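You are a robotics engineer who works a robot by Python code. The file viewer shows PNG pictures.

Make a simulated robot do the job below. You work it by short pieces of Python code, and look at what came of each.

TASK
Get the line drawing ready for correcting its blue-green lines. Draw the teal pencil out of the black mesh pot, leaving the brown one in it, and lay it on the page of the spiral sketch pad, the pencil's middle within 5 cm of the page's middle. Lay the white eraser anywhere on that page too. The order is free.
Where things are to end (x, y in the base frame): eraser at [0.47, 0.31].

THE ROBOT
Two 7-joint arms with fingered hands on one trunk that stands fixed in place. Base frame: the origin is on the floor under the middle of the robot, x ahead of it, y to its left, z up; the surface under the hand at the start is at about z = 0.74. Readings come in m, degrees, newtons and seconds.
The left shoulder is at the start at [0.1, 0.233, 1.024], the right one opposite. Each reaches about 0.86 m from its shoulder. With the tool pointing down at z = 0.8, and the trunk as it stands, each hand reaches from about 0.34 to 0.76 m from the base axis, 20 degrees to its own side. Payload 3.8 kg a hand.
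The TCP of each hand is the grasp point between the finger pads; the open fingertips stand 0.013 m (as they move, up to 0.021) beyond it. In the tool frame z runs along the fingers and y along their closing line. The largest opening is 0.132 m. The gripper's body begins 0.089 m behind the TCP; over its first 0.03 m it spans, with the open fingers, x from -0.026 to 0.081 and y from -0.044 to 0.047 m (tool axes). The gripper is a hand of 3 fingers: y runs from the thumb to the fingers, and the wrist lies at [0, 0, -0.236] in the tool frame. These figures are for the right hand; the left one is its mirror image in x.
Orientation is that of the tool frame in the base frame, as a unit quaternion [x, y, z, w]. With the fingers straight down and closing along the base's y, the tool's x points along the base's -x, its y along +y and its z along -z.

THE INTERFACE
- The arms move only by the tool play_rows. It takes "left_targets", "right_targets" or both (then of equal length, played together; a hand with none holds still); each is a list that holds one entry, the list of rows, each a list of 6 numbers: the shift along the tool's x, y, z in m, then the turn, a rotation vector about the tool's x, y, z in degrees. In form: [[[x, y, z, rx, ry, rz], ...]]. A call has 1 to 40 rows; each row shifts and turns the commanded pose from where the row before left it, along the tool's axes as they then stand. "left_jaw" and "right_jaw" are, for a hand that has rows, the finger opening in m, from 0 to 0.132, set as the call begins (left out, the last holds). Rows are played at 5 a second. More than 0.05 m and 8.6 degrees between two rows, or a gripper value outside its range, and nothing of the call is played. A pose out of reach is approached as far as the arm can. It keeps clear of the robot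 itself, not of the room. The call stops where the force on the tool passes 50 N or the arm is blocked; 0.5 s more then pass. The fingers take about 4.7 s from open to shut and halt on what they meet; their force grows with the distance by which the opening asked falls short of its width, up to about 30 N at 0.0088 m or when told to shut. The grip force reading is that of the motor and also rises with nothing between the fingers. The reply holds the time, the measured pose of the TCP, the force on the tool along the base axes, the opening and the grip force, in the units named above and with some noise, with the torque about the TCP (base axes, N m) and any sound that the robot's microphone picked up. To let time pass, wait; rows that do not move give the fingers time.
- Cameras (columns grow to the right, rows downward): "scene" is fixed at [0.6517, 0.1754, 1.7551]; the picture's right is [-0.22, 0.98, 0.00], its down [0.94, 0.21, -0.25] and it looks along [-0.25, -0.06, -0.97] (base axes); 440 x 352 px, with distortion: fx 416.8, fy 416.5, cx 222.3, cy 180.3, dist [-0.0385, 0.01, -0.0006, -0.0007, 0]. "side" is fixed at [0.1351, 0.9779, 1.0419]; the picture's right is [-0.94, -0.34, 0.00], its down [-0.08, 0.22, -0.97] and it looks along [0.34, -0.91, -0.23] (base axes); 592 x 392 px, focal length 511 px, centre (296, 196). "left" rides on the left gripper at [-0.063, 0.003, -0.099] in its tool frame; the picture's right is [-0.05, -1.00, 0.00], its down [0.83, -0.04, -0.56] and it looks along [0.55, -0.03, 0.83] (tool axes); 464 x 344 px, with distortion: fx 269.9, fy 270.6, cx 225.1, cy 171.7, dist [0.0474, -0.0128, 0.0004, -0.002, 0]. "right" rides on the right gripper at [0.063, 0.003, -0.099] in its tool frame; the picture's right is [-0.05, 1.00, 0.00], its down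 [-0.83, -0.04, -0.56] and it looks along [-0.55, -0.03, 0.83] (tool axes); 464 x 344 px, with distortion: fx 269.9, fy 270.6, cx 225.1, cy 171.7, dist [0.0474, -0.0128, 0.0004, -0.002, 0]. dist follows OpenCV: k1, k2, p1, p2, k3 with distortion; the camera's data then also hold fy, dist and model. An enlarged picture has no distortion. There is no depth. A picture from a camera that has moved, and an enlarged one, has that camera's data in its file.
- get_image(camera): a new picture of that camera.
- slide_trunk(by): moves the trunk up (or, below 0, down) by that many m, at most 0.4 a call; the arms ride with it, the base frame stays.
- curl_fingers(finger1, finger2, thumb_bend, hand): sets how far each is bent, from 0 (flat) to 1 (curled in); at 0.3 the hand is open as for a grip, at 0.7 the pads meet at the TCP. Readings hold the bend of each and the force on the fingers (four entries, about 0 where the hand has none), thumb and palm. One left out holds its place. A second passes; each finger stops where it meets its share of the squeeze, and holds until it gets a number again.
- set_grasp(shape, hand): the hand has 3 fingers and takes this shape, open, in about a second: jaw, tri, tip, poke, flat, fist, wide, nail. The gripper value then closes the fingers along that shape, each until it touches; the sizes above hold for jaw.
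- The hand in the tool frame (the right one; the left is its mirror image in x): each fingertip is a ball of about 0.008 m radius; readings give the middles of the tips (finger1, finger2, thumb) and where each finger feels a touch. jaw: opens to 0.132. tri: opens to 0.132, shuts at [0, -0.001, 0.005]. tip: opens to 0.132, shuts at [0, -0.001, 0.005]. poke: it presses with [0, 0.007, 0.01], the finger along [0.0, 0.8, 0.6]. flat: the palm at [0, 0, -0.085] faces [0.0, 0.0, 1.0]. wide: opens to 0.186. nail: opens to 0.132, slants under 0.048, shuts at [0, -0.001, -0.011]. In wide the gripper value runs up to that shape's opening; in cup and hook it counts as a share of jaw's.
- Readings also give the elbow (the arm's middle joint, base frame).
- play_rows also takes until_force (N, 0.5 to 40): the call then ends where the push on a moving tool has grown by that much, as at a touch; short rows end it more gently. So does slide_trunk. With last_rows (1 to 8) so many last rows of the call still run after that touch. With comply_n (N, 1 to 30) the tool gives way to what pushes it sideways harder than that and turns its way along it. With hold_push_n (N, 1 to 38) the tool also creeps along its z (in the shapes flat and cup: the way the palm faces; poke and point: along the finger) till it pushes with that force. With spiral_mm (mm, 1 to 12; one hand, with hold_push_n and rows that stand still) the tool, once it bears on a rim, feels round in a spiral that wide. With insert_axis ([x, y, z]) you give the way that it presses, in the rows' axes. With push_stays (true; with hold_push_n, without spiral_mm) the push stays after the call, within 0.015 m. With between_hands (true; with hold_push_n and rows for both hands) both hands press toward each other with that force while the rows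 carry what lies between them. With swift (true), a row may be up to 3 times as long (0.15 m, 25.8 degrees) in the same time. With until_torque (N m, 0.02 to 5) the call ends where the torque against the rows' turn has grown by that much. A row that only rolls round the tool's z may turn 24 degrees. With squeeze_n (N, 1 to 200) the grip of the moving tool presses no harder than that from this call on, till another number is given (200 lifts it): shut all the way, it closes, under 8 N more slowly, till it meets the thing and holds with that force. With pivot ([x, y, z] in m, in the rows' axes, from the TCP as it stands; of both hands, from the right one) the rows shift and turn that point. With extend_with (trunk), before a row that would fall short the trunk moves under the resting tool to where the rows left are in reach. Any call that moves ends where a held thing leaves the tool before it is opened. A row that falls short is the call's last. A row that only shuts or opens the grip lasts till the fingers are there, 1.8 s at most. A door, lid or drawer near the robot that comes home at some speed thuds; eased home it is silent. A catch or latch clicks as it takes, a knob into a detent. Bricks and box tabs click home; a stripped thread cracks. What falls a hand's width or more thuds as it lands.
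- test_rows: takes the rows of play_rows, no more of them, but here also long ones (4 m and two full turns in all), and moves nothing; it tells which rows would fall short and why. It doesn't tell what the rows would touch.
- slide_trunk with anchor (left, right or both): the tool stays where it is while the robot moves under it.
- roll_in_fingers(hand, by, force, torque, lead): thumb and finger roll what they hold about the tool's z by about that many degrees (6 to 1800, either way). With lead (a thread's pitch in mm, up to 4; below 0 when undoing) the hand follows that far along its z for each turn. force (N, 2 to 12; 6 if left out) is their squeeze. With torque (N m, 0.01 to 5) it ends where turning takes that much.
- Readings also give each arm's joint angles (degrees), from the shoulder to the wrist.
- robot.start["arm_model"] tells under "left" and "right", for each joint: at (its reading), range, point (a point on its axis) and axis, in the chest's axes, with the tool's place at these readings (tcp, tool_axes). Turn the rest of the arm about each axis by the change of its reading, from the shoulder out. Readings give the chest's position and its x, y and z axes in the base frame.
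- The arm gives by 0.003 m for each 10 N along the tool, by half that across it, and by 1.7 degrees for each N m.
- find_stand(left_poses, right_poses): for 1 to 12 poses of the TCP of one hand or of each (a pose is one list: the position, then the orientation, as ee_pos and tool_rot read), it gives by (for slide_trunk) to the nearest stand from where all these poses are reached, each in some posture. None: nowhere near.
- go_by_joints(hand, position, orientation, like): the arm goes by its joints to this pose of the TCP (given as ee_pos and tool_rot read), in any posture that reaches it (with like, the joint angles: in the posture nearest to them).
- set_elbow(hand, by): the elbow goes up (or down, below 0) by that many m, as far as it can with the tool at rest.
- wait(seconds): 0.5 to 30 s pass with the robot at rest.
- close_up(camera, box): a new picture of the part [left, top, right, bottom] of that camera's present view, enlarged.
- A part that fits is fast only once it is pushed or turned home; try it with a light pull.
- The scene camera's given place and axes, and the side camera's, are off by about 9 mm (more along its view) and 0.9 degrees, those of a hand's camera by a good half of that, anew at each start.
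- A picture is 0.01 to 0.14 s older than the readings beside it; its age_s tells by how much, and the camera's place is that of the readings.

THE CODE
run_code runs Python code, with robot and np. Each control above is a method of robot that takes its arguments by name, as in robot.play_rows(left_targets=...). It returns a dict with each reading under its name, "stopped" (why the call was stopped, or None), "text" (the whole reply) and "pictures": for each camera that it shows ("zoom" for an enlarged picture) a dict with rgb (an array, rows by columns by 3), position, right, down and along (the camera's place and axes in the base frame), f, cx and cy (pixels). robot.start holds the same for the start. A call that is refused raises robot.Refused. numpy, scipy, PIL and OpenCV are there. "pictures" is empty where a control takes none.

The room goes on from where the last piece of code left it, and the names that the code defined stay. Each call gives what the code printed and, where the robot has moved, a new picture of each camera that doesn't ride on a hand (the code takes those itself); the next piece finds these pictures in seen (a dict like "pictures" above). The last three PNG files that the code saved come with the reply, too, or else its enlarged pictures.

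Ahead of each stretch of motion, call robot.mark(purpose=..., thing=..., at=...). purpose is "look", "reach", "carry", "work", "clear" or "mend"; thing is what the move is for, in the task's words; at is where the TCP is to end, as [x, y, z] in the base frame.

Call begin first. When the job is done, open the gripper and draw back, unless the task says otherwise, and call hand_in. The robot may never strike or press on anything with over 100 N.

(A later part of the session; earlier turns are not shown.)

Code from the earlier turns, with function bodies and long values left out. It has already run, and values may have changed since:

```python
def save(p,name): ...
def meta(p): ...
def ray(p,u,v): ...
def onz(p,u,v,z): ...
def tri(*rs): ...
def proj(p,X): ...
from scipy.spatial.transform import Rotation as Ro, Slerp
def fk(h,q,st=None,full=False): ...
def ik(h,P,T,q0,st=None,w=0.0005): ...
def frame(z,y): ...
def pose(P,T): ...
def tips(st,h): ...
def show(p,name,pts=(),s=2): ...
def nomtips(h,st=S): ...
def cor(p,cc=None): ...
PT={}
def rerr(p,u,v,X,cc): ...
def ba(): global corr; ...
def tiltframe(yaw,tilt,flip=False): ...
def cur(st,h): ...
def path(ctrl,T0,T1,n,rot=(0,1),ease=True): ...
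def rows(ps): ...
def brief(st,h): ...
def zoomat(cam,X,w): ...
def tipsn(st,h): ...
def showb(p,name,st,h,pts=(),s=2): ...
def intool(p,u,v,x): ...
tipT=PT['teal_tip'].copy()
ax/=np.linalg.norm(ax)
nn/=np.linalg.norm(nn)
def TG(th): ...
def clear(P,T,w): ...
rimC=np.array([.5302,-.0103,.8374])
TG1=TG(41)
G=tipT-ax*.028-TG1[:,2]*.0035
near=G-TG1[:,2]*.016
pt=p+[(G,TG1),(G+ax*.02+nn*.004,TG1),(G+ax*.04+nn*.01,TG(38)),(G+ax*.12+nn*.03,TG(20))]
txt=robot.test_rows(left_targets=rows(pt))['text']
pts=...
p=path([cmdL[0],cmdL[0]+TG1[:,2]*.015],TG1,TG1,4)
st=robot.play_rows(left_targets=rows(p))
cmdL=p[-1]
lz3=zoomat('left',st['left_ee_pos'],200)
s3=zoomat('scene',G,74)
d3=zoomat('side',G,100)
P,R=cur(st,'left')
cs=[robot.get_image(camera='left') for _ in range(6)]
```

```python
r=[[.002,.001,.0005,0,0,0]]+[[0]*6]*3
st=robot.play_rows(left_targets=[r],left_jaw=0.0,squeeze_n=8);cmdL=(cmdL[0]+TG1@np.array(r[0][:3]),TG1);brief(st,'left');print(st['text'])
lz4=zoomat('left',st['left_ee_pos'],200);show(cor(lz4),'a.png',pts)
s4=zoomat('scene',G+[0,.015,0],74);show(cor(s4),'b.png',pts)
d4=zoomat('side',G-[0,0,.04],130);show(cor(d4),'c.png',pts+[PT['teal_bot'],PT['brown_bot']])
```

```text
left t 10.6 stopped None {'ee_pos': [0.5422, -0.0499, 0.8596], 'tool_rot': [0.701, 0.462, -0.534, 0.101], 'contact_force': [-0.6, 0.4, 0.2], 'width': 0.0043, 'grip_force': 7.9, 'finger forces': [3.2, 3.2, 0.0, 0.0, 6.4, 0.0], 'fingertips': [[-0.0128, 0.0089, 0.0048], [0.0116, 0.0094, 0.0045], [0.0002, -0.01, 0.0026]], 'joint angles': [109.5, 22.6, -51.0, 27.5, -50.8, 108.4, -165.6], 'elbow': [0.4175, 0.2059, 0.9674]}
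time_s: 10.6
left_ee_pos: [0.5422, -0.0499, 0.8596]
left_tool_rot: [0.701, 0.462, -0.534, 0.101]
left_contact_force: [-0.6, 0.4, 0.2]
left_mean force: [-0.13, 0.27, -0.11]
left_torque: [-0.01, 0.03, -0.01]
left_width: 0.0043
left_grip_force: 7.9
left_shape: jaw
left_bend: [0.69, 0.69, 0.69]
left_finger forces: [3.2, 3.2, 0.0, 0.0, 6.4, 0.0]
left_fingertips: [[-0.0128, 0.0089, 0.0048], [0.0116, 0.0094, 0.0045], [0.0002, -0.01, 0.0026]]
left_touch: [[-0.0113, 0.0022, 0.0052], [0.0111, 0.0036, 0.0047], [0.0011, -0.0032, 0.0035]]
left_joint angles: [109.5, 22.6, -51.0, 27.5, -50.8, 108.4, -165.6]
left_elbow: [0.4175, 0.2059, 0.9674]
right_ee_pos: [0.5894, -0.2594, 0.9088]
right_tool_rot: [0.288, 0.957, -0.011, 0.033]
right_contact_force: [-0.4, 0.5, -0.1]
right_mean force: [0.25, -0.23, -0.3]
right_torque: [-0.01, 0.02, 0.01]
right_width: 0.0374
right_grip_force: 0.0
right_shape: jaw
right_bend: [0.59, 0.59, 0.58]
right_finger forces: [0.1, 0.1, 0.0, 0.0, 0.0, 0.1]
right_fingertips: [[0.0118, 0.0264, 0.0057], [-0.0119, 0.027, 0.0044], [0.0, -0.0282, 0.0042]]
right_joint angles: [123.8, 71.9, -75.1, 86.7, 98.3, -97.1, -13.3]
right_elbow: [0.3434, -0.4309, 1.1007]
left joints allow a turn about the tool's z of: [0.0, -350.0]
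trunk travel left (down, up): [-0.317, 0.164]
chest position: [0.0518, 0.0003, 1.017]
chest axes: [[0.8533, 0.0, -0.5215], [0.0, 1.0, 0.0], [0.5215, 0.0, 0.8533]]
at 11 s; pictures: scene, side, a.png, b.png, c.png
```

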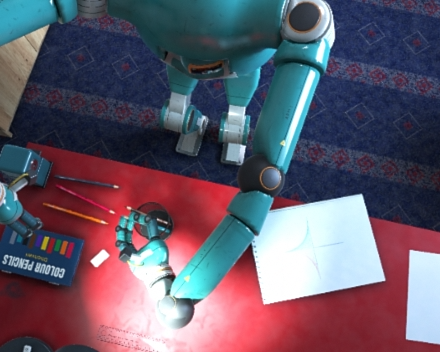

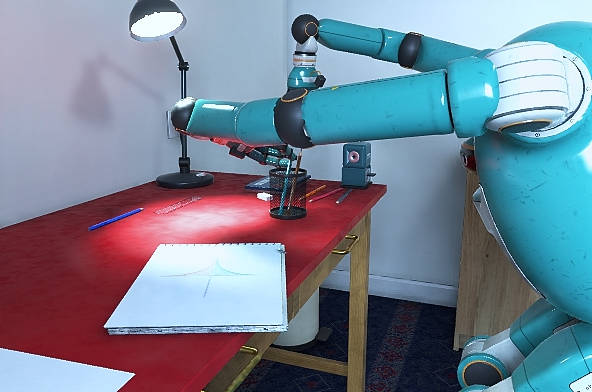

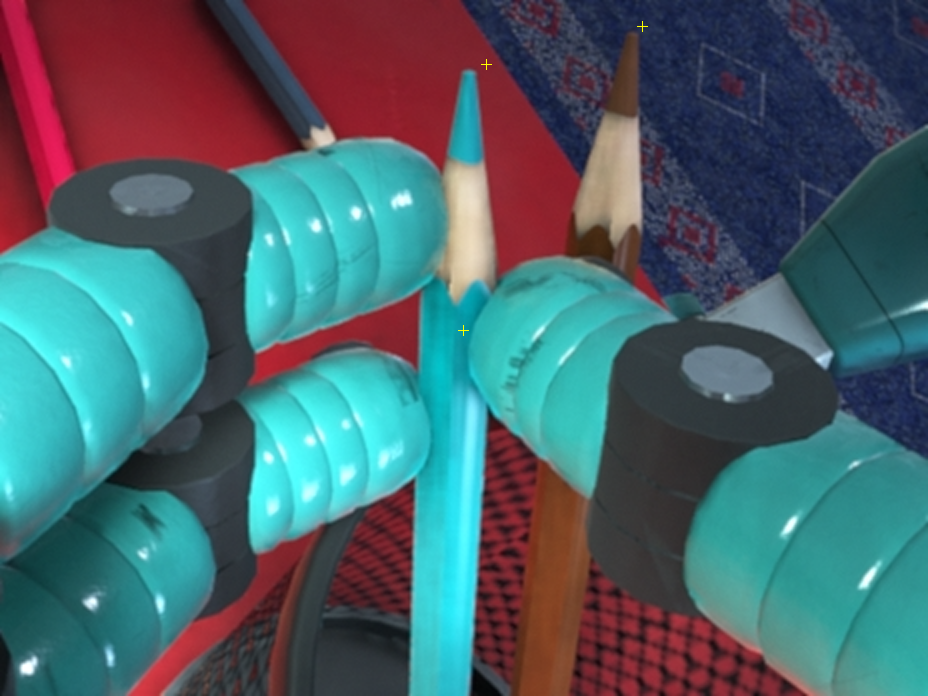

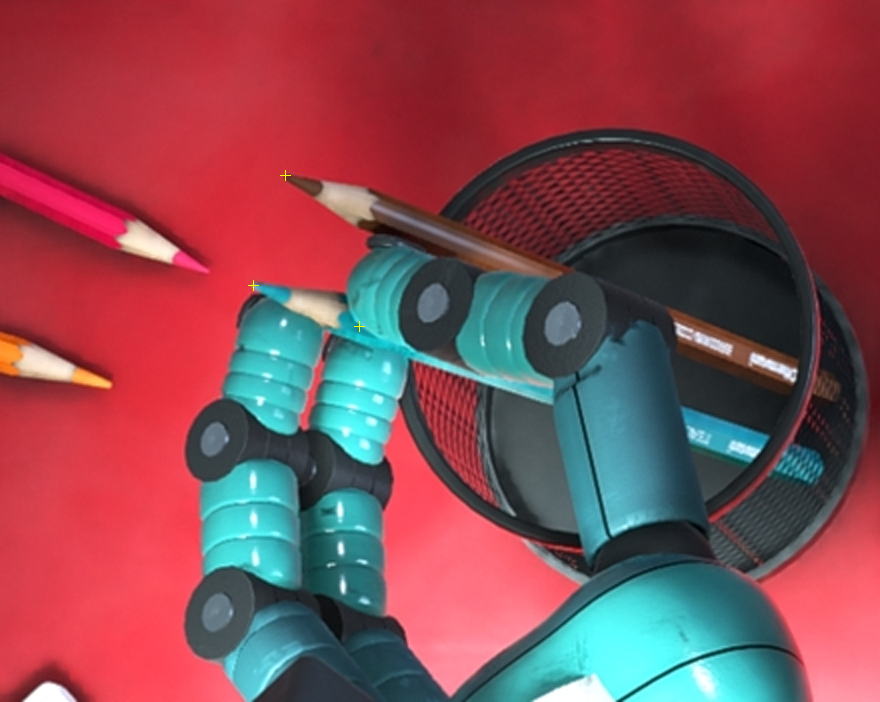

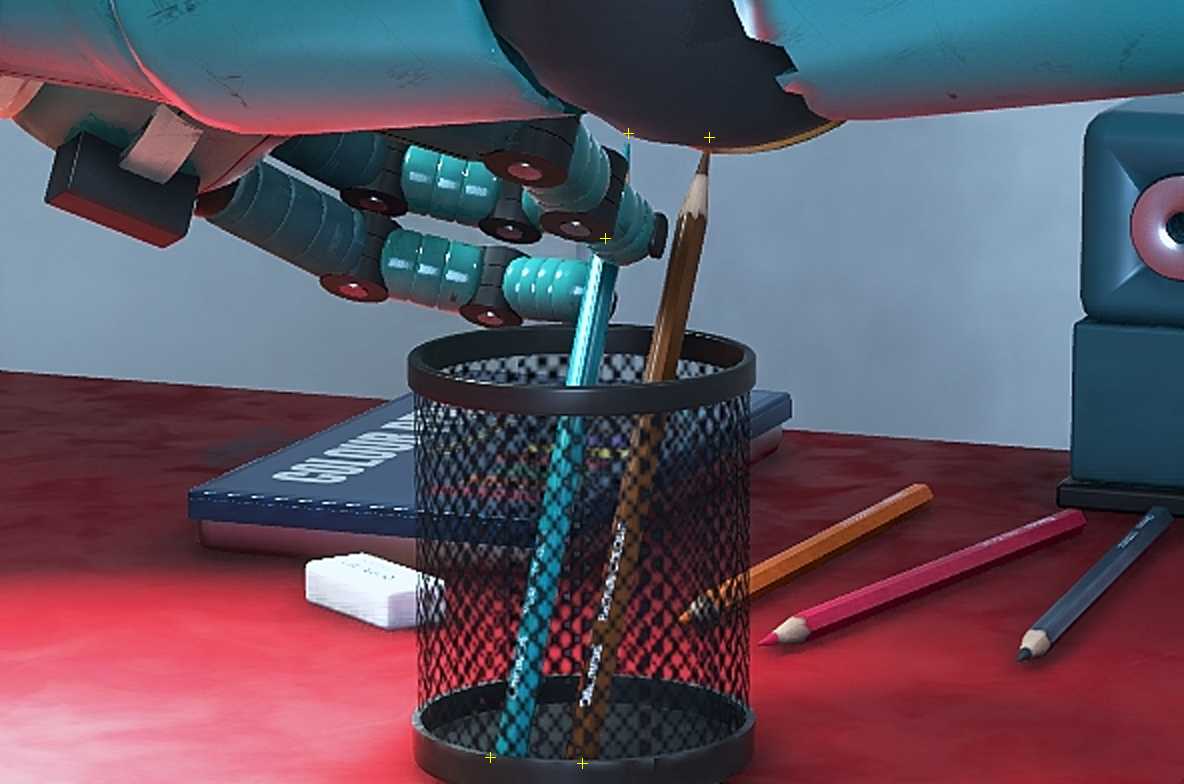

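```python
P0=cmdL[0];up=P0+np.array([.003,-.034,.126])
p=path([P0,P0+np.array([.001,-.017,.04]),up],TG1,TG(12),13,rot=(.22,1))
txt=robot.test_rows(left_targets=rows(p))['text'];print(txt)
if txt.startswith('every'):
    robot.mark(purpose='carry',thing='teal pencil',at=list(map(float,up)))
    st=robot.play_rows(left_targets=rows(p));cmdL=p[-1];brief(st,'left');print(cmdL[0],st.get('left_touch'))
    l5=robot.get_image(camera='left')['pictures']['left'];l5['cam']='left';show(cor(l5),'a.png',[PT['brown_tip']])
    s5=zoomat('scene',[.54,-.05,.92],110);show(cor(s5),'b.png',[PT['brown_tip']])
    d5=zoomat('side',[.54,-.05,.88],220);show(cor(d5),'c.png',[PT['brown_tip']])
```

```text
every row is in reach
left fingertips at the last pose, as now bent (base frame): [[0.554, -0.096, 0.992], [0.555, -0.083, 0.971], [0.536, -0.084, 0.985]]
left t 13.0 stopped stopped in row 10 (left hand): the held thing left the tool; the commanded pose is now the measured one {'ee_pos': [0.5446, -0.0779, 0.9614], 'tool_rot': [0.668, 0.558, -0.434, 0.233], 'contact_force': [-0.5, -0.2, -0.4], 'width': 0.0014, 'grip_force': 2.3, 'finger forces': [0.0, 0.1, 0.0, 0.1, 0.0, 0.1], 'fingertips': [[-0.0122, 0.0055, 0.0033], [0.0119, 0.0051, 0.0026], [0.0001, -0.0054, 0.002]], 'joint angles': [107.5, 40.4, -46.0, 71.0, -55.2, 78.9, -136.5], 'elbow': [0.4167, 0.3027, 0.99]}
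[ 0.547  -0.083   0.9846] None
at 13 s; pictures: scene, side, a.png, b.png, c.png
```

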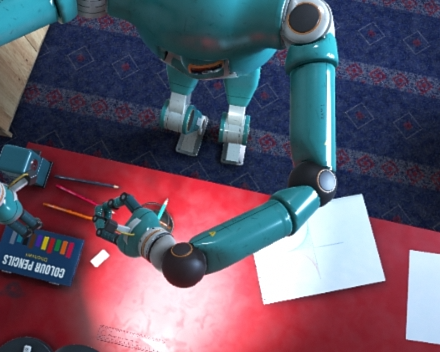

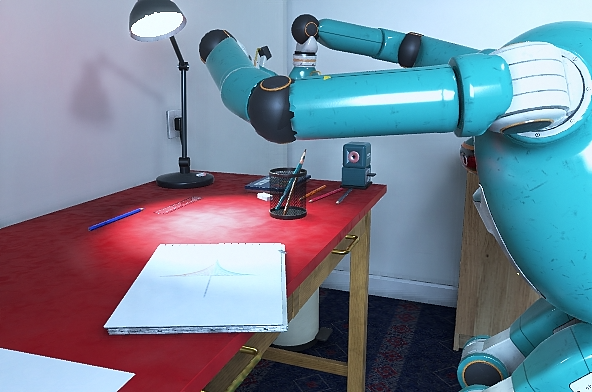

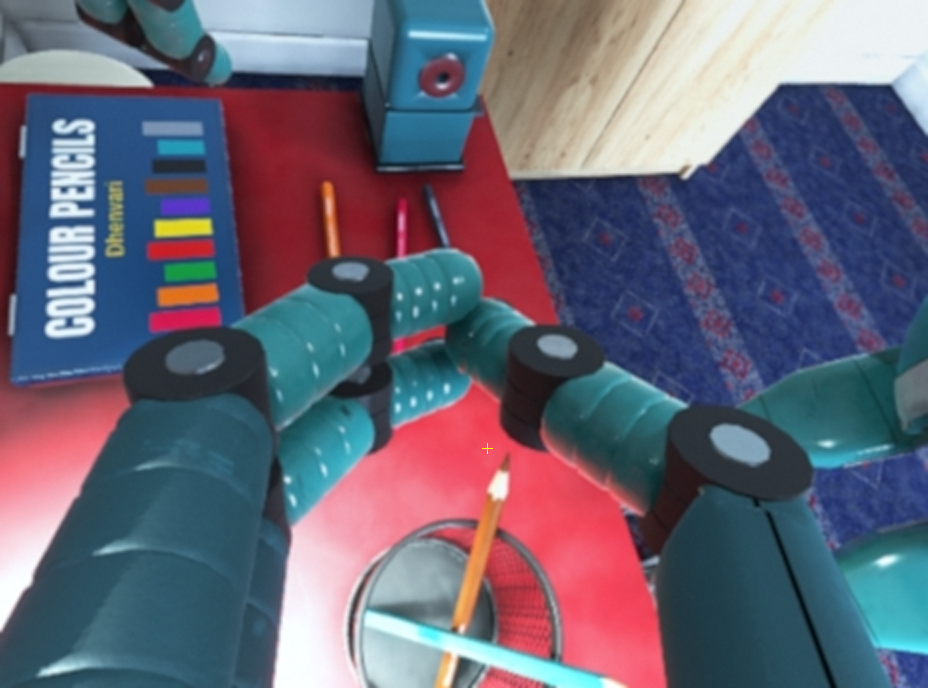

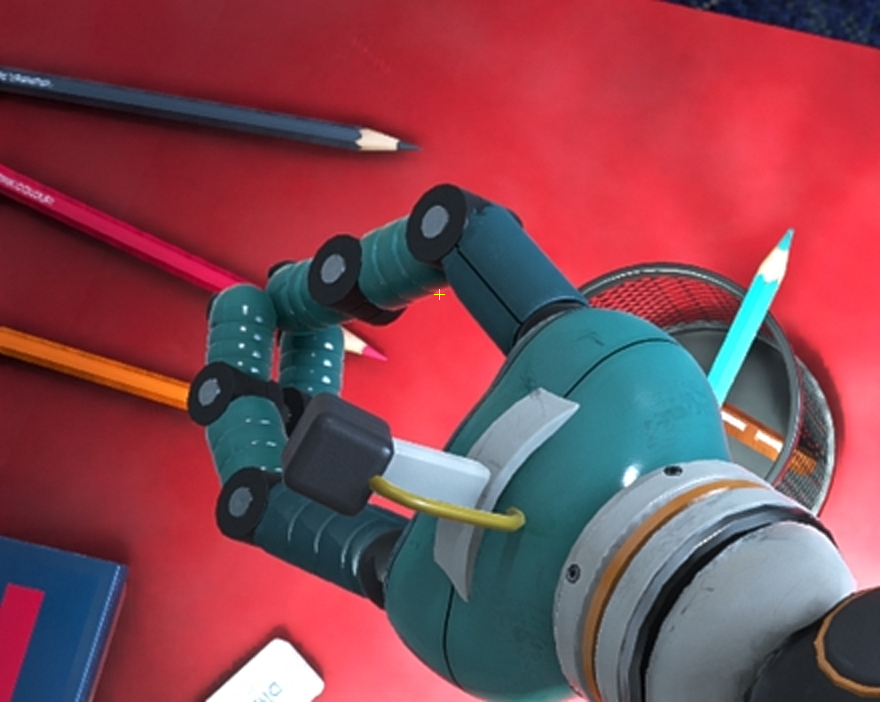

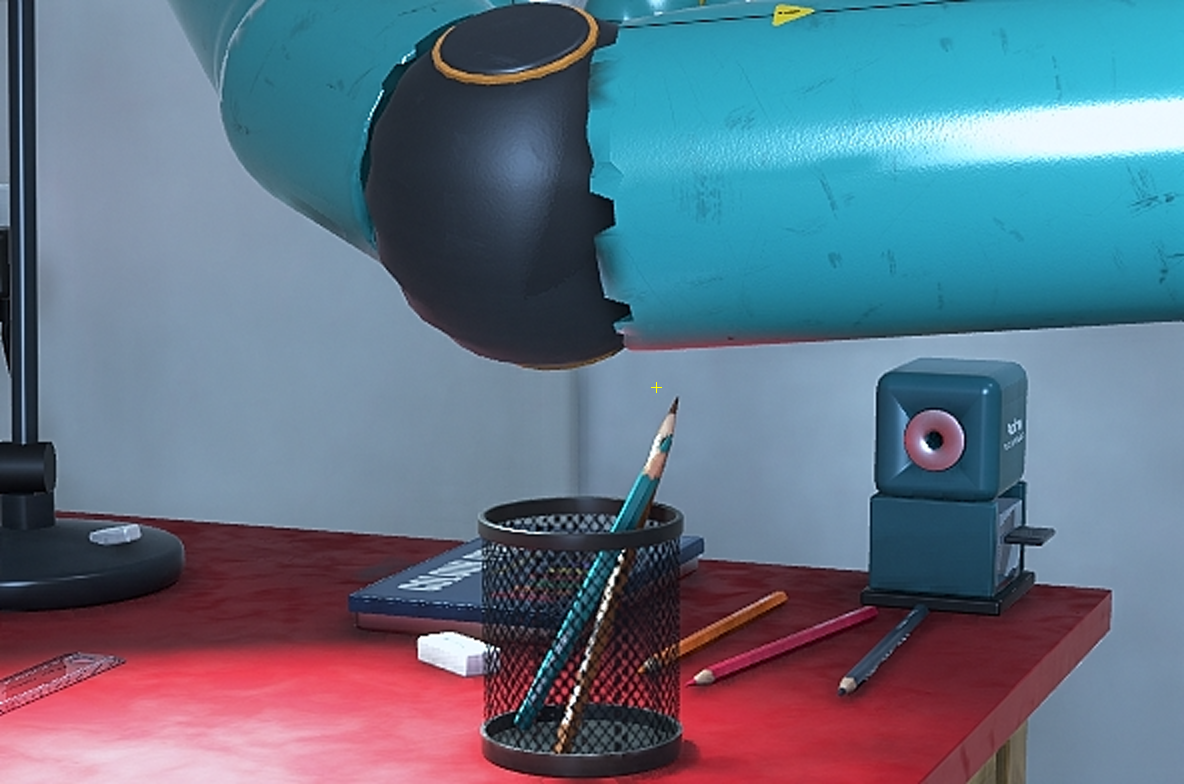

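```python
print(st['text'])
s6=zoomat('scene',[.51,.0,.84],66);show(cor(s6),'a.png',[rimC+.041*np.array([np.cos(a),np.sin(a),0]) for a in np.arange(0,6.28,.52)])
d6=zoomat('side',[.52,-.01,.815],130);show(cor(d6),'b.png',[rimC+.041*np.array([np.cos(a),np.sin(a),0]) for a in np.arange(0,6.28,.52)])
l6=zoomat('left',[.52,-.01,.83],170);show(cor(l6),'c.png')
```

```text
time_s: 13.0
left_ee_pos: [0.5446, -0.0779, 0.9614]
left_tool_rot: [0.668, 0.558, -0.434, 0.233]
left_contact_force: [-0.5, -0.2, -0.4]
left_torque: [0.01, -0.03, -0.01]
left_width: 0.0014
left_grip_force: 2.3
left_shape: jaw
left_bend: [0.72, 0.72, 0.72]
left_finger forces: [0.0, 0.1, 0.0, 0.1, 0.0, 0.1]
left_fingertips: [[-0.0122, 0.0055, 0.0033], [0.0119, 0.0051, 0.0026], [0.0001, -0.0054, 0.002]]
left_joint angles: [107.5, 40.4, -46.0, 71.0, -55.2, 78.9, -136.5]
left_elbow: [0.4167, 0.3027, 0.99]
right_ee_pos: [0.5895, -0.2595, 0.9086]
right_tool_rot: [0.288, 0.957, -0.011, 0.033]
right_contact_force: [-0.6, -0.1, -0.2]
right_torque: [0.04, -0.02, -0.01]
right_width: 0.0374
right_grip_force: 0.0
right_shape: jaw
right_bend: [0.59, 0.59, 0.58]
right_finger forces: [0.1, 0.0, 0.1, 0.0, 0.1, 0.0]
right_fingertips: [[0.0118, 0.0264, 0.0057], [-0.0119, 0.027, 0.0044], [0.0, -0.0282, 0.0042]]
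right_joint angles: [123.8, 71.9, -75.1, 86.7, 98.3, -97.1, -13.3]
right_elbow: [0.3434, -0.4309, 1.1007]
left joints allow a turn about the tool's z of: [40.0, -360.0]
trunk travel left (down, up): [-0.317, 0.164]
chest position: [0.0519, 0.0003, 1.017]
chest axes: [[0.8532, 0.0001, -0.5216], [0.0, 1.0, 0.0001], [0.5216, 0.0, 0.8532]]
stopped in row 10 (left hand): the held thing left the tool; the commanded pose is now the measured one
at 13 s; pictures: a.png, b.png, c.png
```

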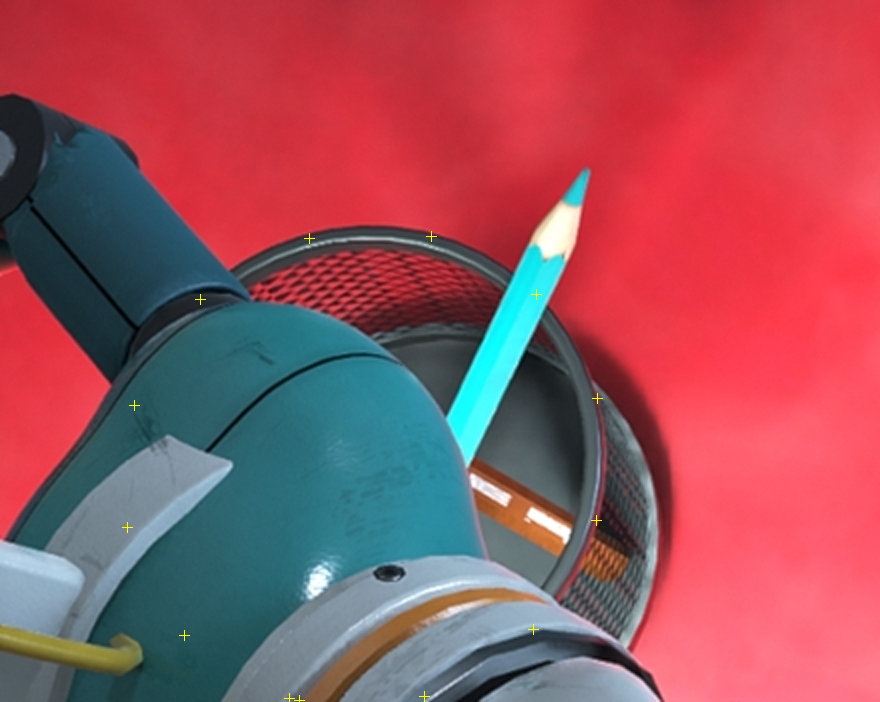

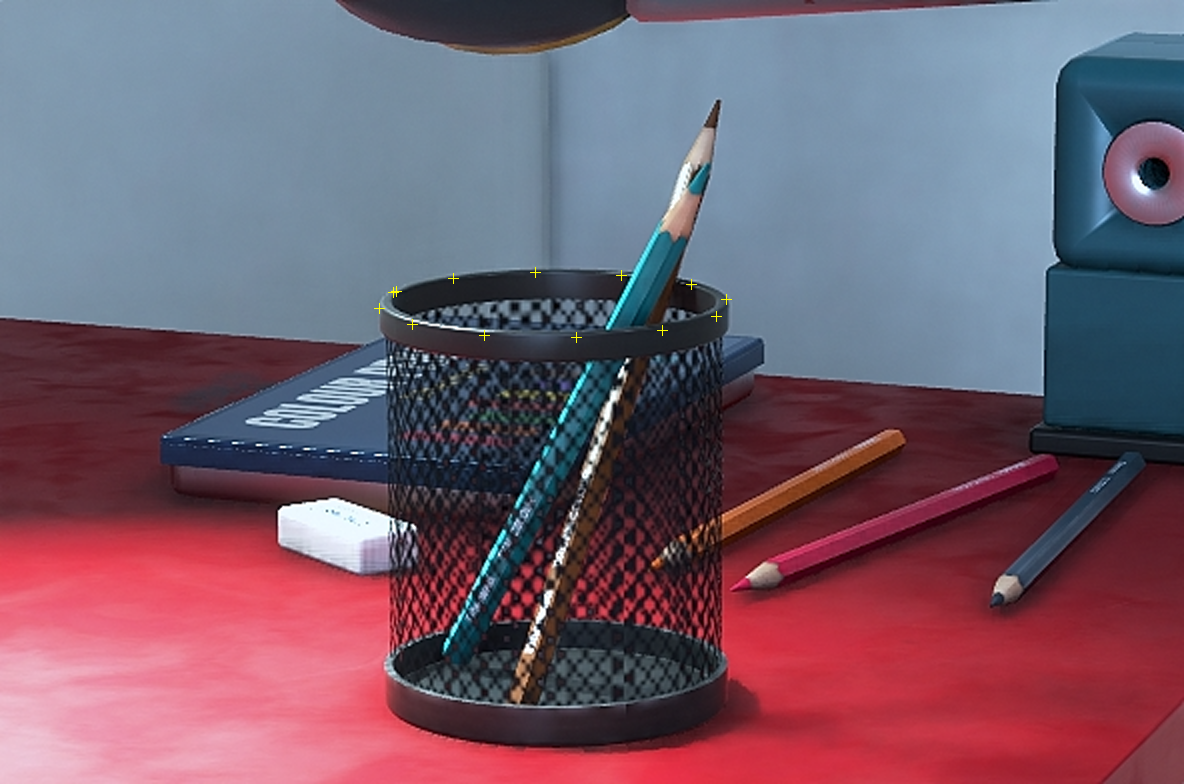

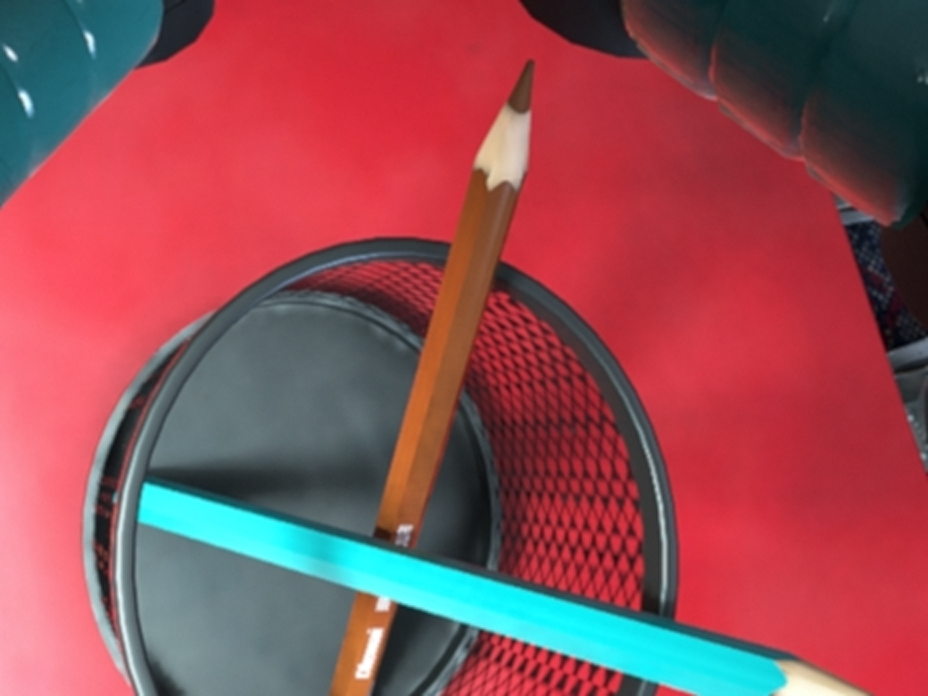

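```python
def line3(*segs):
    Ns=[];bs=[]
    for p,a,b in segs:
        o,d1=ray(cor(p),a[0]/2-.25,a[1]/2-.25);_,d2=ray(cor(p),b[0]/2-.25,b[1]/2-.25);n=np.cross(d1,d2);n/=np.linalg.norm(n);Ns.append(n);bs.append(n@o)
    Ns=np.array(Ns);U,s,V=np.linalg.svd(Ns);d=V[2]*np.sign(V[2][2]);return d,Ns,np.array(bs)
tip2,e=tri(ray(cor(s6),293.3,84.7),ray(cor(d6),353.8,82.2));print(tip2,e)
a2,Ns,bs=line3((s6,(587,170),(459,440)),(d6,(708,165),(456,655)),(l6,(145,503),(700,660)));print(a2,Ns@a2,Ns@tip2-bs,tip2-a2*.163)
print('brown',tri(ray(cor(l6),265.3,30),ray(cor(d6),359,49.7)))
for s_ in (.03,.04,.045,.05): X=tip2-a2*s_;print(s_,X,np.linalg.norm((X-rimC)[:2]))
```

```text
[0.48   0.0211 0.8777] [0.0004, 0.0004]
[-0.503   0.2649  0.8227] [ 0.0025 -0.0011  0.003 ] [-0.0002 -0.0003 -0.0028] [ 0.562  -0.0221  0.7436]
brown (array([ 0.5096, -0.0649,  0.8788]), [0.0006, 0.0006])
0.03 [0.4951 0.0131 0.853 ] 0.04221300122498566
0.04 [0.5001 0.0105 0.8448] 0.03656302841373929
0.045 [0.5026 0.0092 0.8407] 0.03374246841656219
0.05 [0.5051 0.0078 0.8365] 0.030925936204954662
at 13 s; pictures: none, as the robot has not moved
```

```python
robot.mark(purpose='mend',thing='teal pencil',at=list(map(float,tip2-a2*.034)))
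st=robot.set_grasp(shape='tri',hand='left');brief(st,'left')
l7=robot.get_image(camera='left')['pictures']['left'];l7['cam']='left';show(cor(l7),'a.png')
```

```text
left t 13.9 stopped None {'ee_pos': [0.5445, -0.0776, 0.9611], 'tool_rot': [0.667, 0.558, -0.434, 0.234], 'contact_force': [0.4, 0.1, -0.1], 'width': 0.1305, 'grip_force': 0.0, 'finger forces': [0.0, 0.1, 0.0, 0.0, 0.1, 0.1], 'fingertips': [[-0.0116, 0.0668, 0.0069], [0.0123, 0.068, 0.0065], [0.0002, -0.0713, 0.0062]], 'joint angles': [107.5, 40.4, -46.0, 71.0, -55.2, 78.9, -136.5], 'elbow': [0.4127, 0.3057, 0.9871]}
at 14 s; pictures: scene, side, a.png
```

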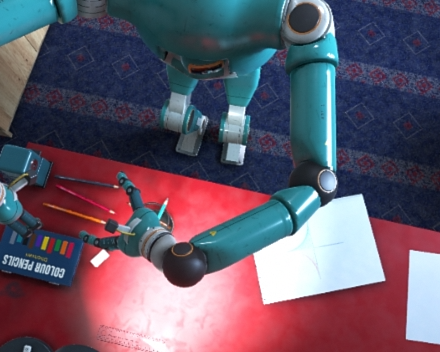

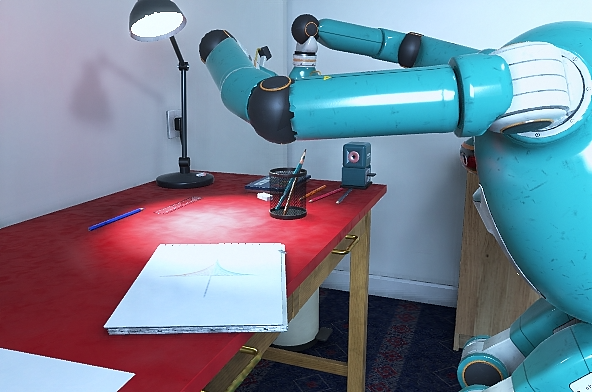

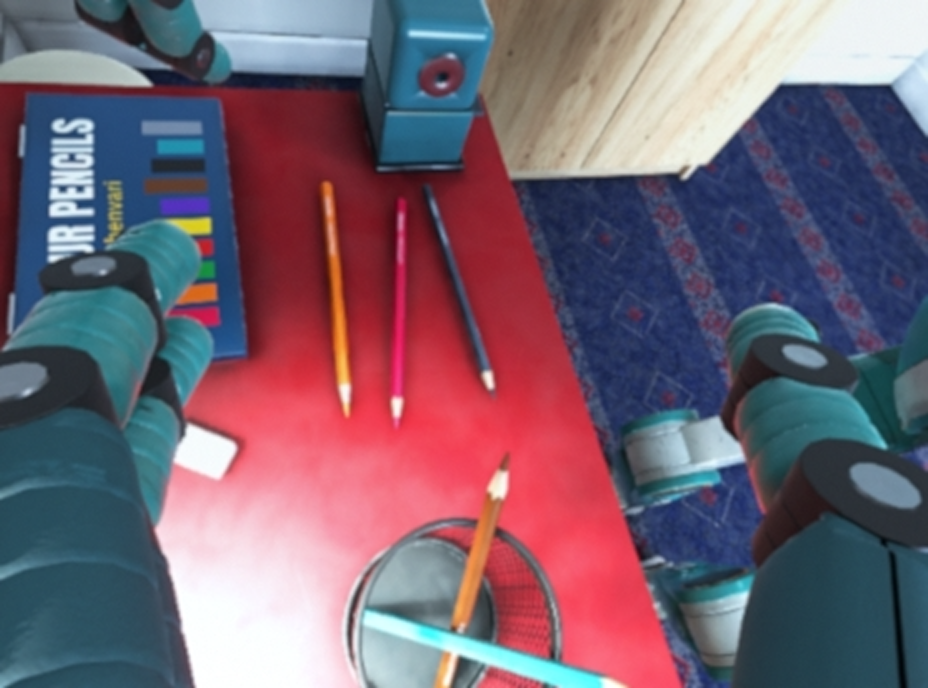

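```python
h2=np.cross(a2,[0,0,1]);h2/=np.linalg.norm(h2);n2=np.cross(h2,a2);print(h2,n2)
PT['brown_tip']=np.array([.5096,-.0649,.8788]);PT['brown_bot']=np.array([.526,.022,.746])
def TG2(b):
    t=np.radians(b);return frame(-(h2*np.cos(t)+n2*np.sin(t)),n2*np.cos(t)-h2*np.sin(t))
P0,T0=cur(st,'left')
for b in (-10,0,8,16,24):
    T=TG2(b);G2=tip2-a2*.034-T[:,2]*.004
    q,e,_=ik('left',G2,T,np.array(st['left_joint angles']),st)
    print(b,q.round(0),round(e,4),fk('left',q,st,True)[2][3],G2-T[:,2]*.236,clear(G2,T,.014),clear(G2,T,.004))
    p=path([P0,[.53,.05,.96],G2-T[:,2]*.05+a2*.02,G2],T0,T,16,rot=(0,.8))
    print(robot.test_rows(left_targets=rows(p))['text'][:250])
```

```text
[ 0.466   0.8848 -0.    ] [ 0.7279 -0.3834  0.5685]
-10 [  66.   -1.   28.   90.  -89.  115. -172.] 0.0263 [0.278  0.1886 0.7475] [0.5769 0.2372 0.826 ] [10.6 27.3  3.7 44.8] [ 7.7 27.1  1.6 43. ]
left hand would fall short: row 11, 12, 13, 15 (row 11: joint 6, 7 at its end (1 is at the shoulder); short by 0.019 m and 5.0 degrees; another posture of the arm reaches the last pose; with extend_with the robot looks for a place from which the rows
0 [  69.    6.   20.   85.  -85.  115. -172.] 0.0295 [0.2999 0.2169 0.7605] [0.6089 0.2244 0.8497] [12.9 25.3  4.  46. ] [ 7.9 26.   1.7 43.9]
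left hand would fall short: row 10, 11, 12, 14 (row 10: joint 6, 7 at its end (1 is at the shoulder); short by 0.01 m and 3.0 degrees; another posture of the arm reaches the last pose; with extend_with the robot looks for a place from which the rows 
8 [  71.   11.   14.   82.  -81.  115. -172.] 0.0333 [0.3168 0.2358 0.7746] [0.6322 0.2095 0.8687] [12.8 24.   4.1 46.8] [ 7.8 25.5  1.8 44.5]
left hand would fall short: row 10, 11, 12 (row 10: joint 6, 7 at its end (1 is at the shoulder); short by 0.019 m and 6.0 degrees; another posture of the arm reaches the last pose; with extend_with the robot looks for a place from which the rows are
16 [  74.   15.    7.   80.  -77.  115. -172.] 0.038 [0.3326 0.2512 0.791 ] [0.6528 0.1908 0.8873] [12.2 23.2  4.1 47.6] [ 7.4 25.3  1.9 45.1]
left hand would fall short: row 9, 10, 11, 12 (row 9: joint 6, 7 at its end (1 is at the shoulder); short by 0.01 m and 3.0 degrees; another posture of the arm reaches the last pose; with extend_with the robot looks for a place from which the rows ar
24 [  77.   19.    0.   78.  -74.  115. -172.] 0.0436 [0.3471 0.2632 0.809 ] [0.6703 0.1686 0.9052] [11.2 22.9  4.1 48.2] [ 6.8 25.   1.9 45.6]
left hand would fall short: row 9, 10, 11, 12 (row 9: joint 6, 7 at its end (1 is at the shoulder); short by 0.019 m and 7.0 degrees; another posture of the arm reaches the last pose; with extend_with the robot looks for a place from which the rows a
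at 14 s; pictures: scene, side
```

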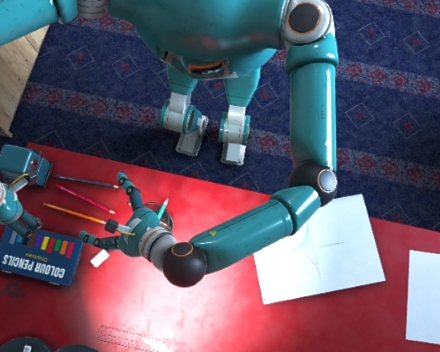

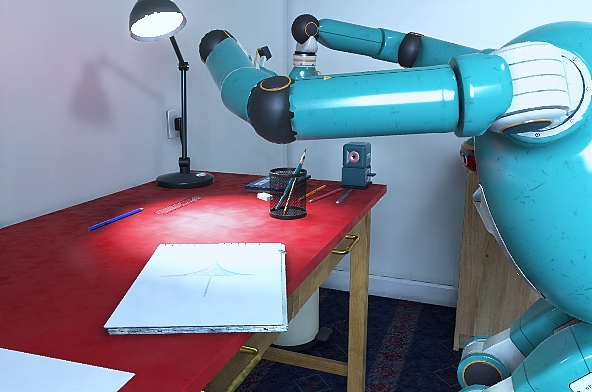

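```python
T2=TG2(8);G2=tip2-a2*.0345-T2[:,2]*.004;near2=G2-T2[:,2]*.018+a2*.002
def handsph(w,s=-1):
    sp=[]
    k=(w-.014)/.118
    for x,sg,pt in [(.012,1,0),(-.012,1,0),(0,-1,0)]:
        J=np.array([[x,sg*(w/2+.008),.005],[x,sg*(.031+k*.046),-.014],[x,sg*(.045+k*.025),-.044],[x,sg*.03,-.092]])
        for a,b in zip(J[:-1],J[1:]): sp+=[(a+(b-a)*t,.012) for t in np.linspace(0,1,5)]
    sp+=[(np.array([s*.068,0,-.108]),.022),(np.array([s*.04,0,-.11]),.012),(np.array([0,0,-.12]),.047),(np.array([0,0,-.18]),.04),(np.array([0,0,-.236]),.045),(np.array([-s*.045,0,-.13]),.025)]
    return sp
def seg(a,b,n=25): return np.linspace(np.array(a,float),np.array(b,float),n)
rimpts=np.array([rimC+.041*np.array([np.cos(a),np.sin(a),0])-[0,0,dz] for a in np.arange(0,6.28,.15) for dz in (0,.02,.04,.06,.08)])
OB=np.vstack([rimpts,seg(tip2,tip2-a2*.06),seg(PT['brown_tip'],PT['brown_bot'])])
def clr(P,T,w,s=-1,OB=OB):
    c=[(np.linalg.norm(OB-(P+T@x),axis=1).min()-r,(P+T@x)[2]-r-.75) for x,r in handsph(w,s)];return np.round(np.min(c,axis=0)*1000)
P0,T0=cur(st,'left');n=25
pp=path([P0,[.55,.0,1.0],[.555,.09,.95],G2-T2[:,2]*.075+[0,0,.008],near2],T0,T2,n,rot=(0,.85))
u=np.clip((np.arange(n+1)-1)/19,0,1);w=.6*(3*u**2-2*u**3)+.4*u
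pp=[(P,T@Ro.from_rotvec([0,0,2*np.pi*x]).as_matrix()) for (P,T),x in zip(pp,w)]
q=np.array(st['left_joint angles'])
for i,(P,T) in enumerate(pp):
    q,e,_=ik('left',P,T,q,st);print(i,P,q.round(0),round(e,4),clr(P,T,max(.014,.132-.028*.2*i)))
print(np.linalg.norm(np.array(rows(pp)[0])[:,3:],axis=1).round(1))
print(robot.test_rows(left_targets=rows(pp+[(G2,T2),(G2+[-.03,.02,.13],T2)]))['text'])
```

```text
0 [ 0.5445 -0.0776  0.9611] [ 107.   40.  -46.   71.  -55.   79. -137.] 0.0 [ 88. 174.]
1 [ 0.5448 -0.0734  0.9631] [ 107.   41.  -45.   71.  -55.   79. -138.] 0.0 [ 87. 177.]
2 [ 0.5452 -0.0676  0.9659] [ 106.   41.  -43.   71.  -55.   80. -148.] 0.0 [ 80. 191.]
3 [ 0.5457 -0.06    0.9693] [ 105.   41.  -40.   71.  -56.   82. -162.] 0.0 [ 72. 191.]
4 [ 0.5464 -0.051   0.9729] [  96.   22.   -6.   71.  -85.  104. -172.] 0.0 [ 65. 180.]
5 [ 0.5471 -0.0405  0.9767] [  92.   21.   -0.   85.  -90.  105. -172.] 0.0262 [ 61. 171.]
6 [ 0.5479 -0.0286  0.9802] [  89.   26.   -3.   99.  -90.   99. -172.] 0.0534 [ 70. 166.]
7 [ 0.5488 -0.0154  0.983 ] [ 143.   53. -121.   71. -164.  -73. -109.] 0.0 [ 82. 169.]
8 [ 0.5497 -0.0012  0.9846] [ 142.   54. -120.   70. -164.  -75. -136.] 0.0 [ 93. 180.]
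9 [0.5507 0.0139 0.9844] [ 140.   55. -119.   69. -164.  -78. -163.] 0.0 [109. 195.]
10 [0.5516 0.0292 0.9815] [ 137.   51. -116.   58. -164.  -88. -172.] 0.0249 [ 89. 179.]
11 [0.5524 0.0441 0.9755] [ 126.   30. -105.   10. -164. -115. -172.] 0.0679 [ 79. 175.]
12 [0.5531 0.0578 0.9667] [ 125.   31.  -98.   10. -164. -115. -172.] 0.095 [ 81. 163.]
13 [0.5531 0.0699 0.9556] [ 119.   38.  -82.   21. -164. -115. -172.] 0.118 [ 79. 148.]
14 [0.5525 0.0789 0.942 ] [  93.   39.  -35.   47. -164. -115. -172.] 0.1601 [ 75. 135.]
15 [0.5511 0.0836 0.9268] [  82.  -10.   32.   79. -164. -115. -172.] 0.2467 [ 66. 125.]
16 [0.5491 0.084  0.9113] [ 148.   10.  147.   77.  -91. -115.  -31.] 0.012 [ 57. 117.]
17 [0.5464 0.0813 0.8967] [ 146.    9.  147.   76.  -90. -115.  -52.] 0.0138 [49. 94.]
18 [0.5422 0.0761 0.884 ] [ 144.    8.  147.   75.  -89. -115.  -71.] 0.0157 [40. 79.]
19 [0.5368 0.0691 0.8739] [ 143.    7.  147.   75.  -88. -115.  -87.] 0.0179 [30. 69.]
20 [0.5308 0.0611 0.8664] [ 142.    5.  147.   75.  -88. -115.  -98.] 0.0196 [21. 65.]
21 [0.525  0.0532 0.8612] [ 142.    4.  147.   75.  -87. -115.  -98.] 0.0207 [12. 59.]
22 [0.5197 0.0458 0.8576] [ 142.    3.  147.   76.  -86. -115.  -98.] 0.0218 [ 6. 56.]
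23 [0.5151 0.0394 0.8552] [ 142.    1.  147.   76.  -85. -115.  -98.] 0.0229 [ 5. 53.]
24 [0.5114 0.0343 0.8536] [ 142.    0.  147.   77.  -85. -115.  -98.] 0.0238 [ 6. 52.]
25 [0.5087 0.0306 0.8527] [ 142.   -0.  147.   77.  -84. -115.  -98.] 0.0245 [ 4. 51.]
[ 1.  10.6 14.1 17.2 20.  22.3 24.2 25.7 26.8 27.4 27.7 27.6 27.  26.1
 24.7 22.9 20.7 18.1 15.1 10.7  0.   0.   0.   0.   0. ]
left hand would fall short: row 5, 6, 7, 8, 9, 10, 11, 12, 19, 20, 21, 22, 23, 24, 25, 26, 27 (row 5: joint 7 at its end (1 is at the shoulder); short by 0.01 m and 19.0 degrees; another posture of the arm reaches the last pose; with extend_with the robot looks for a place from which the rows are in reach)
left fingertips at the last pose, as now bent (base frame): [[0.504, -0.002, 1.028], [0.517, -0.009, 1.008], [0.419, 0.066, 0.94]]
at 14 s; pictures: scene, side
```

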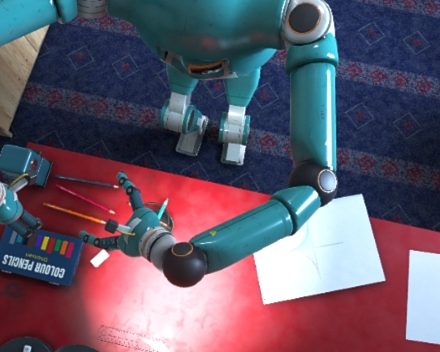

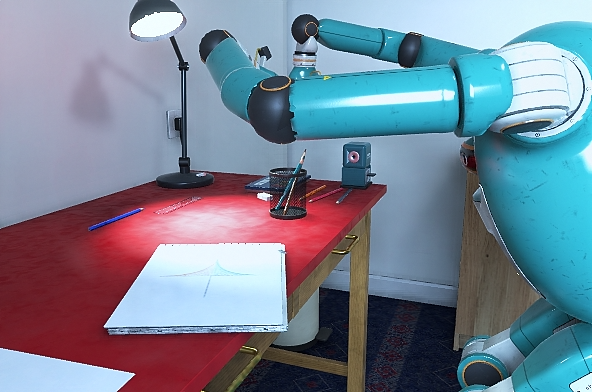

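```python
sw=np.cross(T0[:,2],T2[:,2]);sw=sw/np.linalg.norm(sw)*np.arccos(T0[:,2]@T2[:,2]);Ts=Ro.from_rotvec(sw).as_matrix()@T0
tw=Ro.from_matrix(Ts.T@T2).as_rotvec()[2]-2*np.pi;print(np.degrees(tw))
pp=path([P0,[.55,.0,.985],[.555,.09,.94],G2-T2[:,2]*.075+[0,0,.008],near2],T0,Ts,n,rot=(0,.85))
u=np.clip(np.arange(n+1)/19,0,1);w=.6*(3*u**2-2*u**3)+.4*u
pp=[(P,T@Ro.from_rotvec([0,0,tw*x]).as_matrix()) for (P,T),x in zip(pp,w)]
q=np.array(st['left_joint angles'])
for i,(P,T) in enumerate(pp):
    q,e,_=ik('left',P,T,q,st);print(i,P,q.round(0),round(e,4),clr(P,T,max(.014,.132-.028*.2*i)),fk('left',q,st,True)[2][3])
print(np.linalg.norm(np.array(rows(pp)[0])[:,3:],axis=1).round(1))
print(robot.test_rows(left_targets=rows(pp+[(G2,T2),(G2+[-.03,.02,.13],T2)]))['text'])
```

```text
-310.073950256861
0 [ 0.5445 -0.0776  0.9611] [ 107.   40.  -46.   71.  -55.   79. -137.] 0.0 [ 88. 174.] [0.4133 0.3052 0.9873]
1 [ 0.5448 -0.0734  0.9624] [ 108.   41.  -47.   71.  -54.   79. -129.] 0.0 [ 95. 167.] [0.4127 0.309  0.9895]
2 [ 0.5452 -0.0674  0.9641] [ 108.   42.  -48.   71.  -51.   79. -120.] 0.0 [ 88. 160.] [0.4117 0.314  0.9926]
3 [ 0.5458 -0.0597  0.9661] [ 108.   44.  -49.   70.  -49.   79. -108.] 0.0 [ 74. 154.] [0.4104 0.3203 0.9966]
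4 [ 0.5464 -0.0506  0.9682] [109.  45. -51.  70. -45.  79. -95.] 0.0 [ 64. 151.] [0.4087 0.3273 1.0014]
5 [ 0.5471 -0.0401  0.9703] [110.  47. -54.  69. -41.  79. -80.] 0.0 [ 63. 151.] [0.4066 0.3349 1.0068]
6 [ 0.5479 -0.0284  0.972 ] [110.  49. -57.  69. -37.  79. -64.] 0.0 [ 65. 155.] [0.4041 0.3427 1.0128]
7 [ 0.5488 -0.0156  0.9732] [111.  51. -60.  68. -33.  80. -48.] 0.0 [ 58. 160.] [0.4014 0.3504 1.0189]
8 [ 0.5497 -0.0018  0.9733] [112.  52. -63.  67. -28.  81. -30.] 0.0 [ 60. 169.] [0.3986 0.3575 1.0248]
9 [0.5506 0.0126 0.9722] [113.  54. -67.  66. -23.  83. -13.] 0.0 [ 65. 180.] [0.3958 0.3638 1.0301]
10 [0.5515 0.0272 0.9692] [114.  55. -71.  64. -19.  84.   5.] 0.0 [ 76. 169.] [0.3934 0.3689 1.0343]
11 [0.5523 0.0417 0.9641] [115.  56. -76.  63. -14.  86.  22.] 0.0 [ 89. 165.] [0.3916 0.3725 1.0369]
12 [0.553  0.0555 0.9566] [115.  57. -80.  61. -10.  89.  39.] 0.0 [ 86. 166.] [0.3906 0.3744 1.0377]
13 [0.5532 0.0679 0.9471] [115.  57. -84.  59.  -6.  91.  55.] 0.0 [ 75. 147.] [0.3905 0.3748 1.0365]
14 [0.5527 0.0778 0.935 ] [115.  56. -88.  57.  -3.  93.  70.] 0.0 [ 69. 131.] [0.3913 0.3734 1.0331]
15 [0.5512 0.0833 0.9208] [115.  55. -92.  55.   0.  95.  83.] 0.0 [ 65. 117.] [0.3931 0.37   1.0275]
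16 [0.5491 0.084  0.906 ] [114.  54. -95.  53.   3.  97.  96.] 0.0 [ 60. 105.] [0.3957 0.3644 1.0205]
17 [0.5462 0.081  0.8922] [113.  52. -98.  52.   5.  98. 106.] 0.0 [54. 97.] [0.3985 0.3577 1.013 ]
18 [0.5417 0.0754 0.8805] [ 113.   51. -100.   52.    8.   98.  115.] 0.0 [46. 88.] [0.4005 0.3521 1.0064]
19 [0.536  0.0681 0.8715] [ 112.   50. -101.   52.    9.   98.  121.] 0.0 [31. 71.] [0.4019 0.3475 1.001 ]
20 [0.5301 0.0602 0.865 ] [ 111.   49. -101.   53.    9.   96.  121.] 0.0 [19. 63.] [0.402  0.3465 0.997 ]
21 [0.5244 0.0524 0.8604] [ 111.   50. -101.   56.    9.   94.  120.] 0.0 [11. 59.] [0.4016 0.3477 0.9967]
22 [0.5192 0.0452 0.8572] [ 111.   50. -101.   58.    9.   92.  120.] 0.0 [ 6. 55.] [0.4013 0.3486 0.9967]
23 [0.5148 0.0391 0.855 ] [ 111.   50. -101.   59.    9.   91.  120.] 0.0 [ 5. 53.] [0.4011 0.3492 0.997 ]
24 [0.5113 0.0341 0.8536] [ 111.   50. -101.   61.    9.   90.  119.] 0.0 [ 6. 52.] [0.4009 0.3495 0.9973]
25 [0.5087 0.0306 0.8527] [ 111.   50. -101.   62.    9.   89.  119.] 0.0 [ 4. 51.] [0.4009 0.3497 0.9975]
[ 8.  10.8 13.3 15.4 17.2 18.6 19.8 20.6 21.1 21.3 21.1 20.6 19.8 18.7
 17.2 15.4 13.3 10.9  8.2  0.8  0.   0.   0.   0.   0. ]
every row is in reach
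left fingertips at the last pose, as now bent (base frame): [[0.504, -0.002, 1.027], [0.517, -0.009, 1.008], [0.419, 0.066, 0.939]]
at 14 s; pictures: scene, side
```

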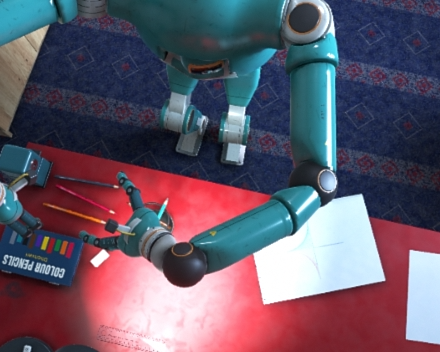

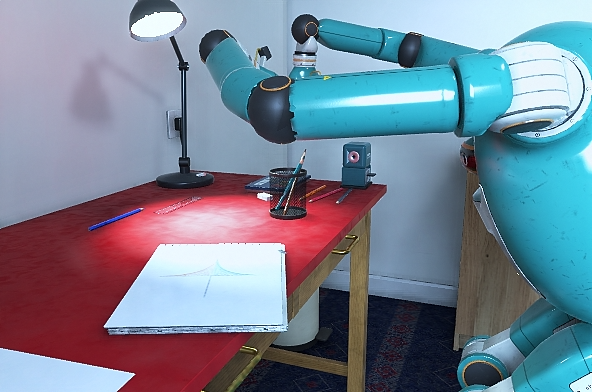

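```python
robot.mark(purpose='mend',thing='teal pencil',at=list(map(float,G2)))
p=pp[:24]
st=robot.play_rows(left_targets=rows(p),left_jaw=0.014,swift=True);cmdL=p[-1];brief(st,'left');print(cmdL[0],Ro.from_matrix(cmdL[1]).as_quat())
pts=[tip2,tip2-a2*.0345,tip2-a2*.1]
lz8=zoomat('left',st['left_ee_pos'],220);showb(lz8,'a.png',st,'left',pts)
s8=zoomat('scene',G2,74);showb(s8,'b.png',st,'left',pts)
d8=zoomat('side',G2,100);showb(d8,'c.png',st,'left',pts)
```

```text
left t 19.0 stopped None {'ee_pos': [0.5153, 0.0375, 0.8558], 'tool_rot': [0.723, 0.137, -0.48, 0.478], 'contact_force': [0.7, -0.3, 0.0], 'width': 0.0145, 'grip_force': 0.1, 'finger forces': [0.0, 0.1, 0.0, 0.0, 0.1, 0.1], 'fingertips': [[-0.0128, 0.0153, 0.0054], [0.0113, 0.0149, 0.0052], [-0.001, -0.0156, 0.0041]], 'joint angles': [111.1, 50.2, -100.5, 59.9, 8.7, 90.5, 120.1], 'elbow': [0.4014, 0.3508, 0.9987]}
[0.5148 0.0391 0.855 ] [ 0.722   0.1354 -0.4798  0.4799]
at 19 s; pictures: scene, side, a.png, b.png, c.png
```

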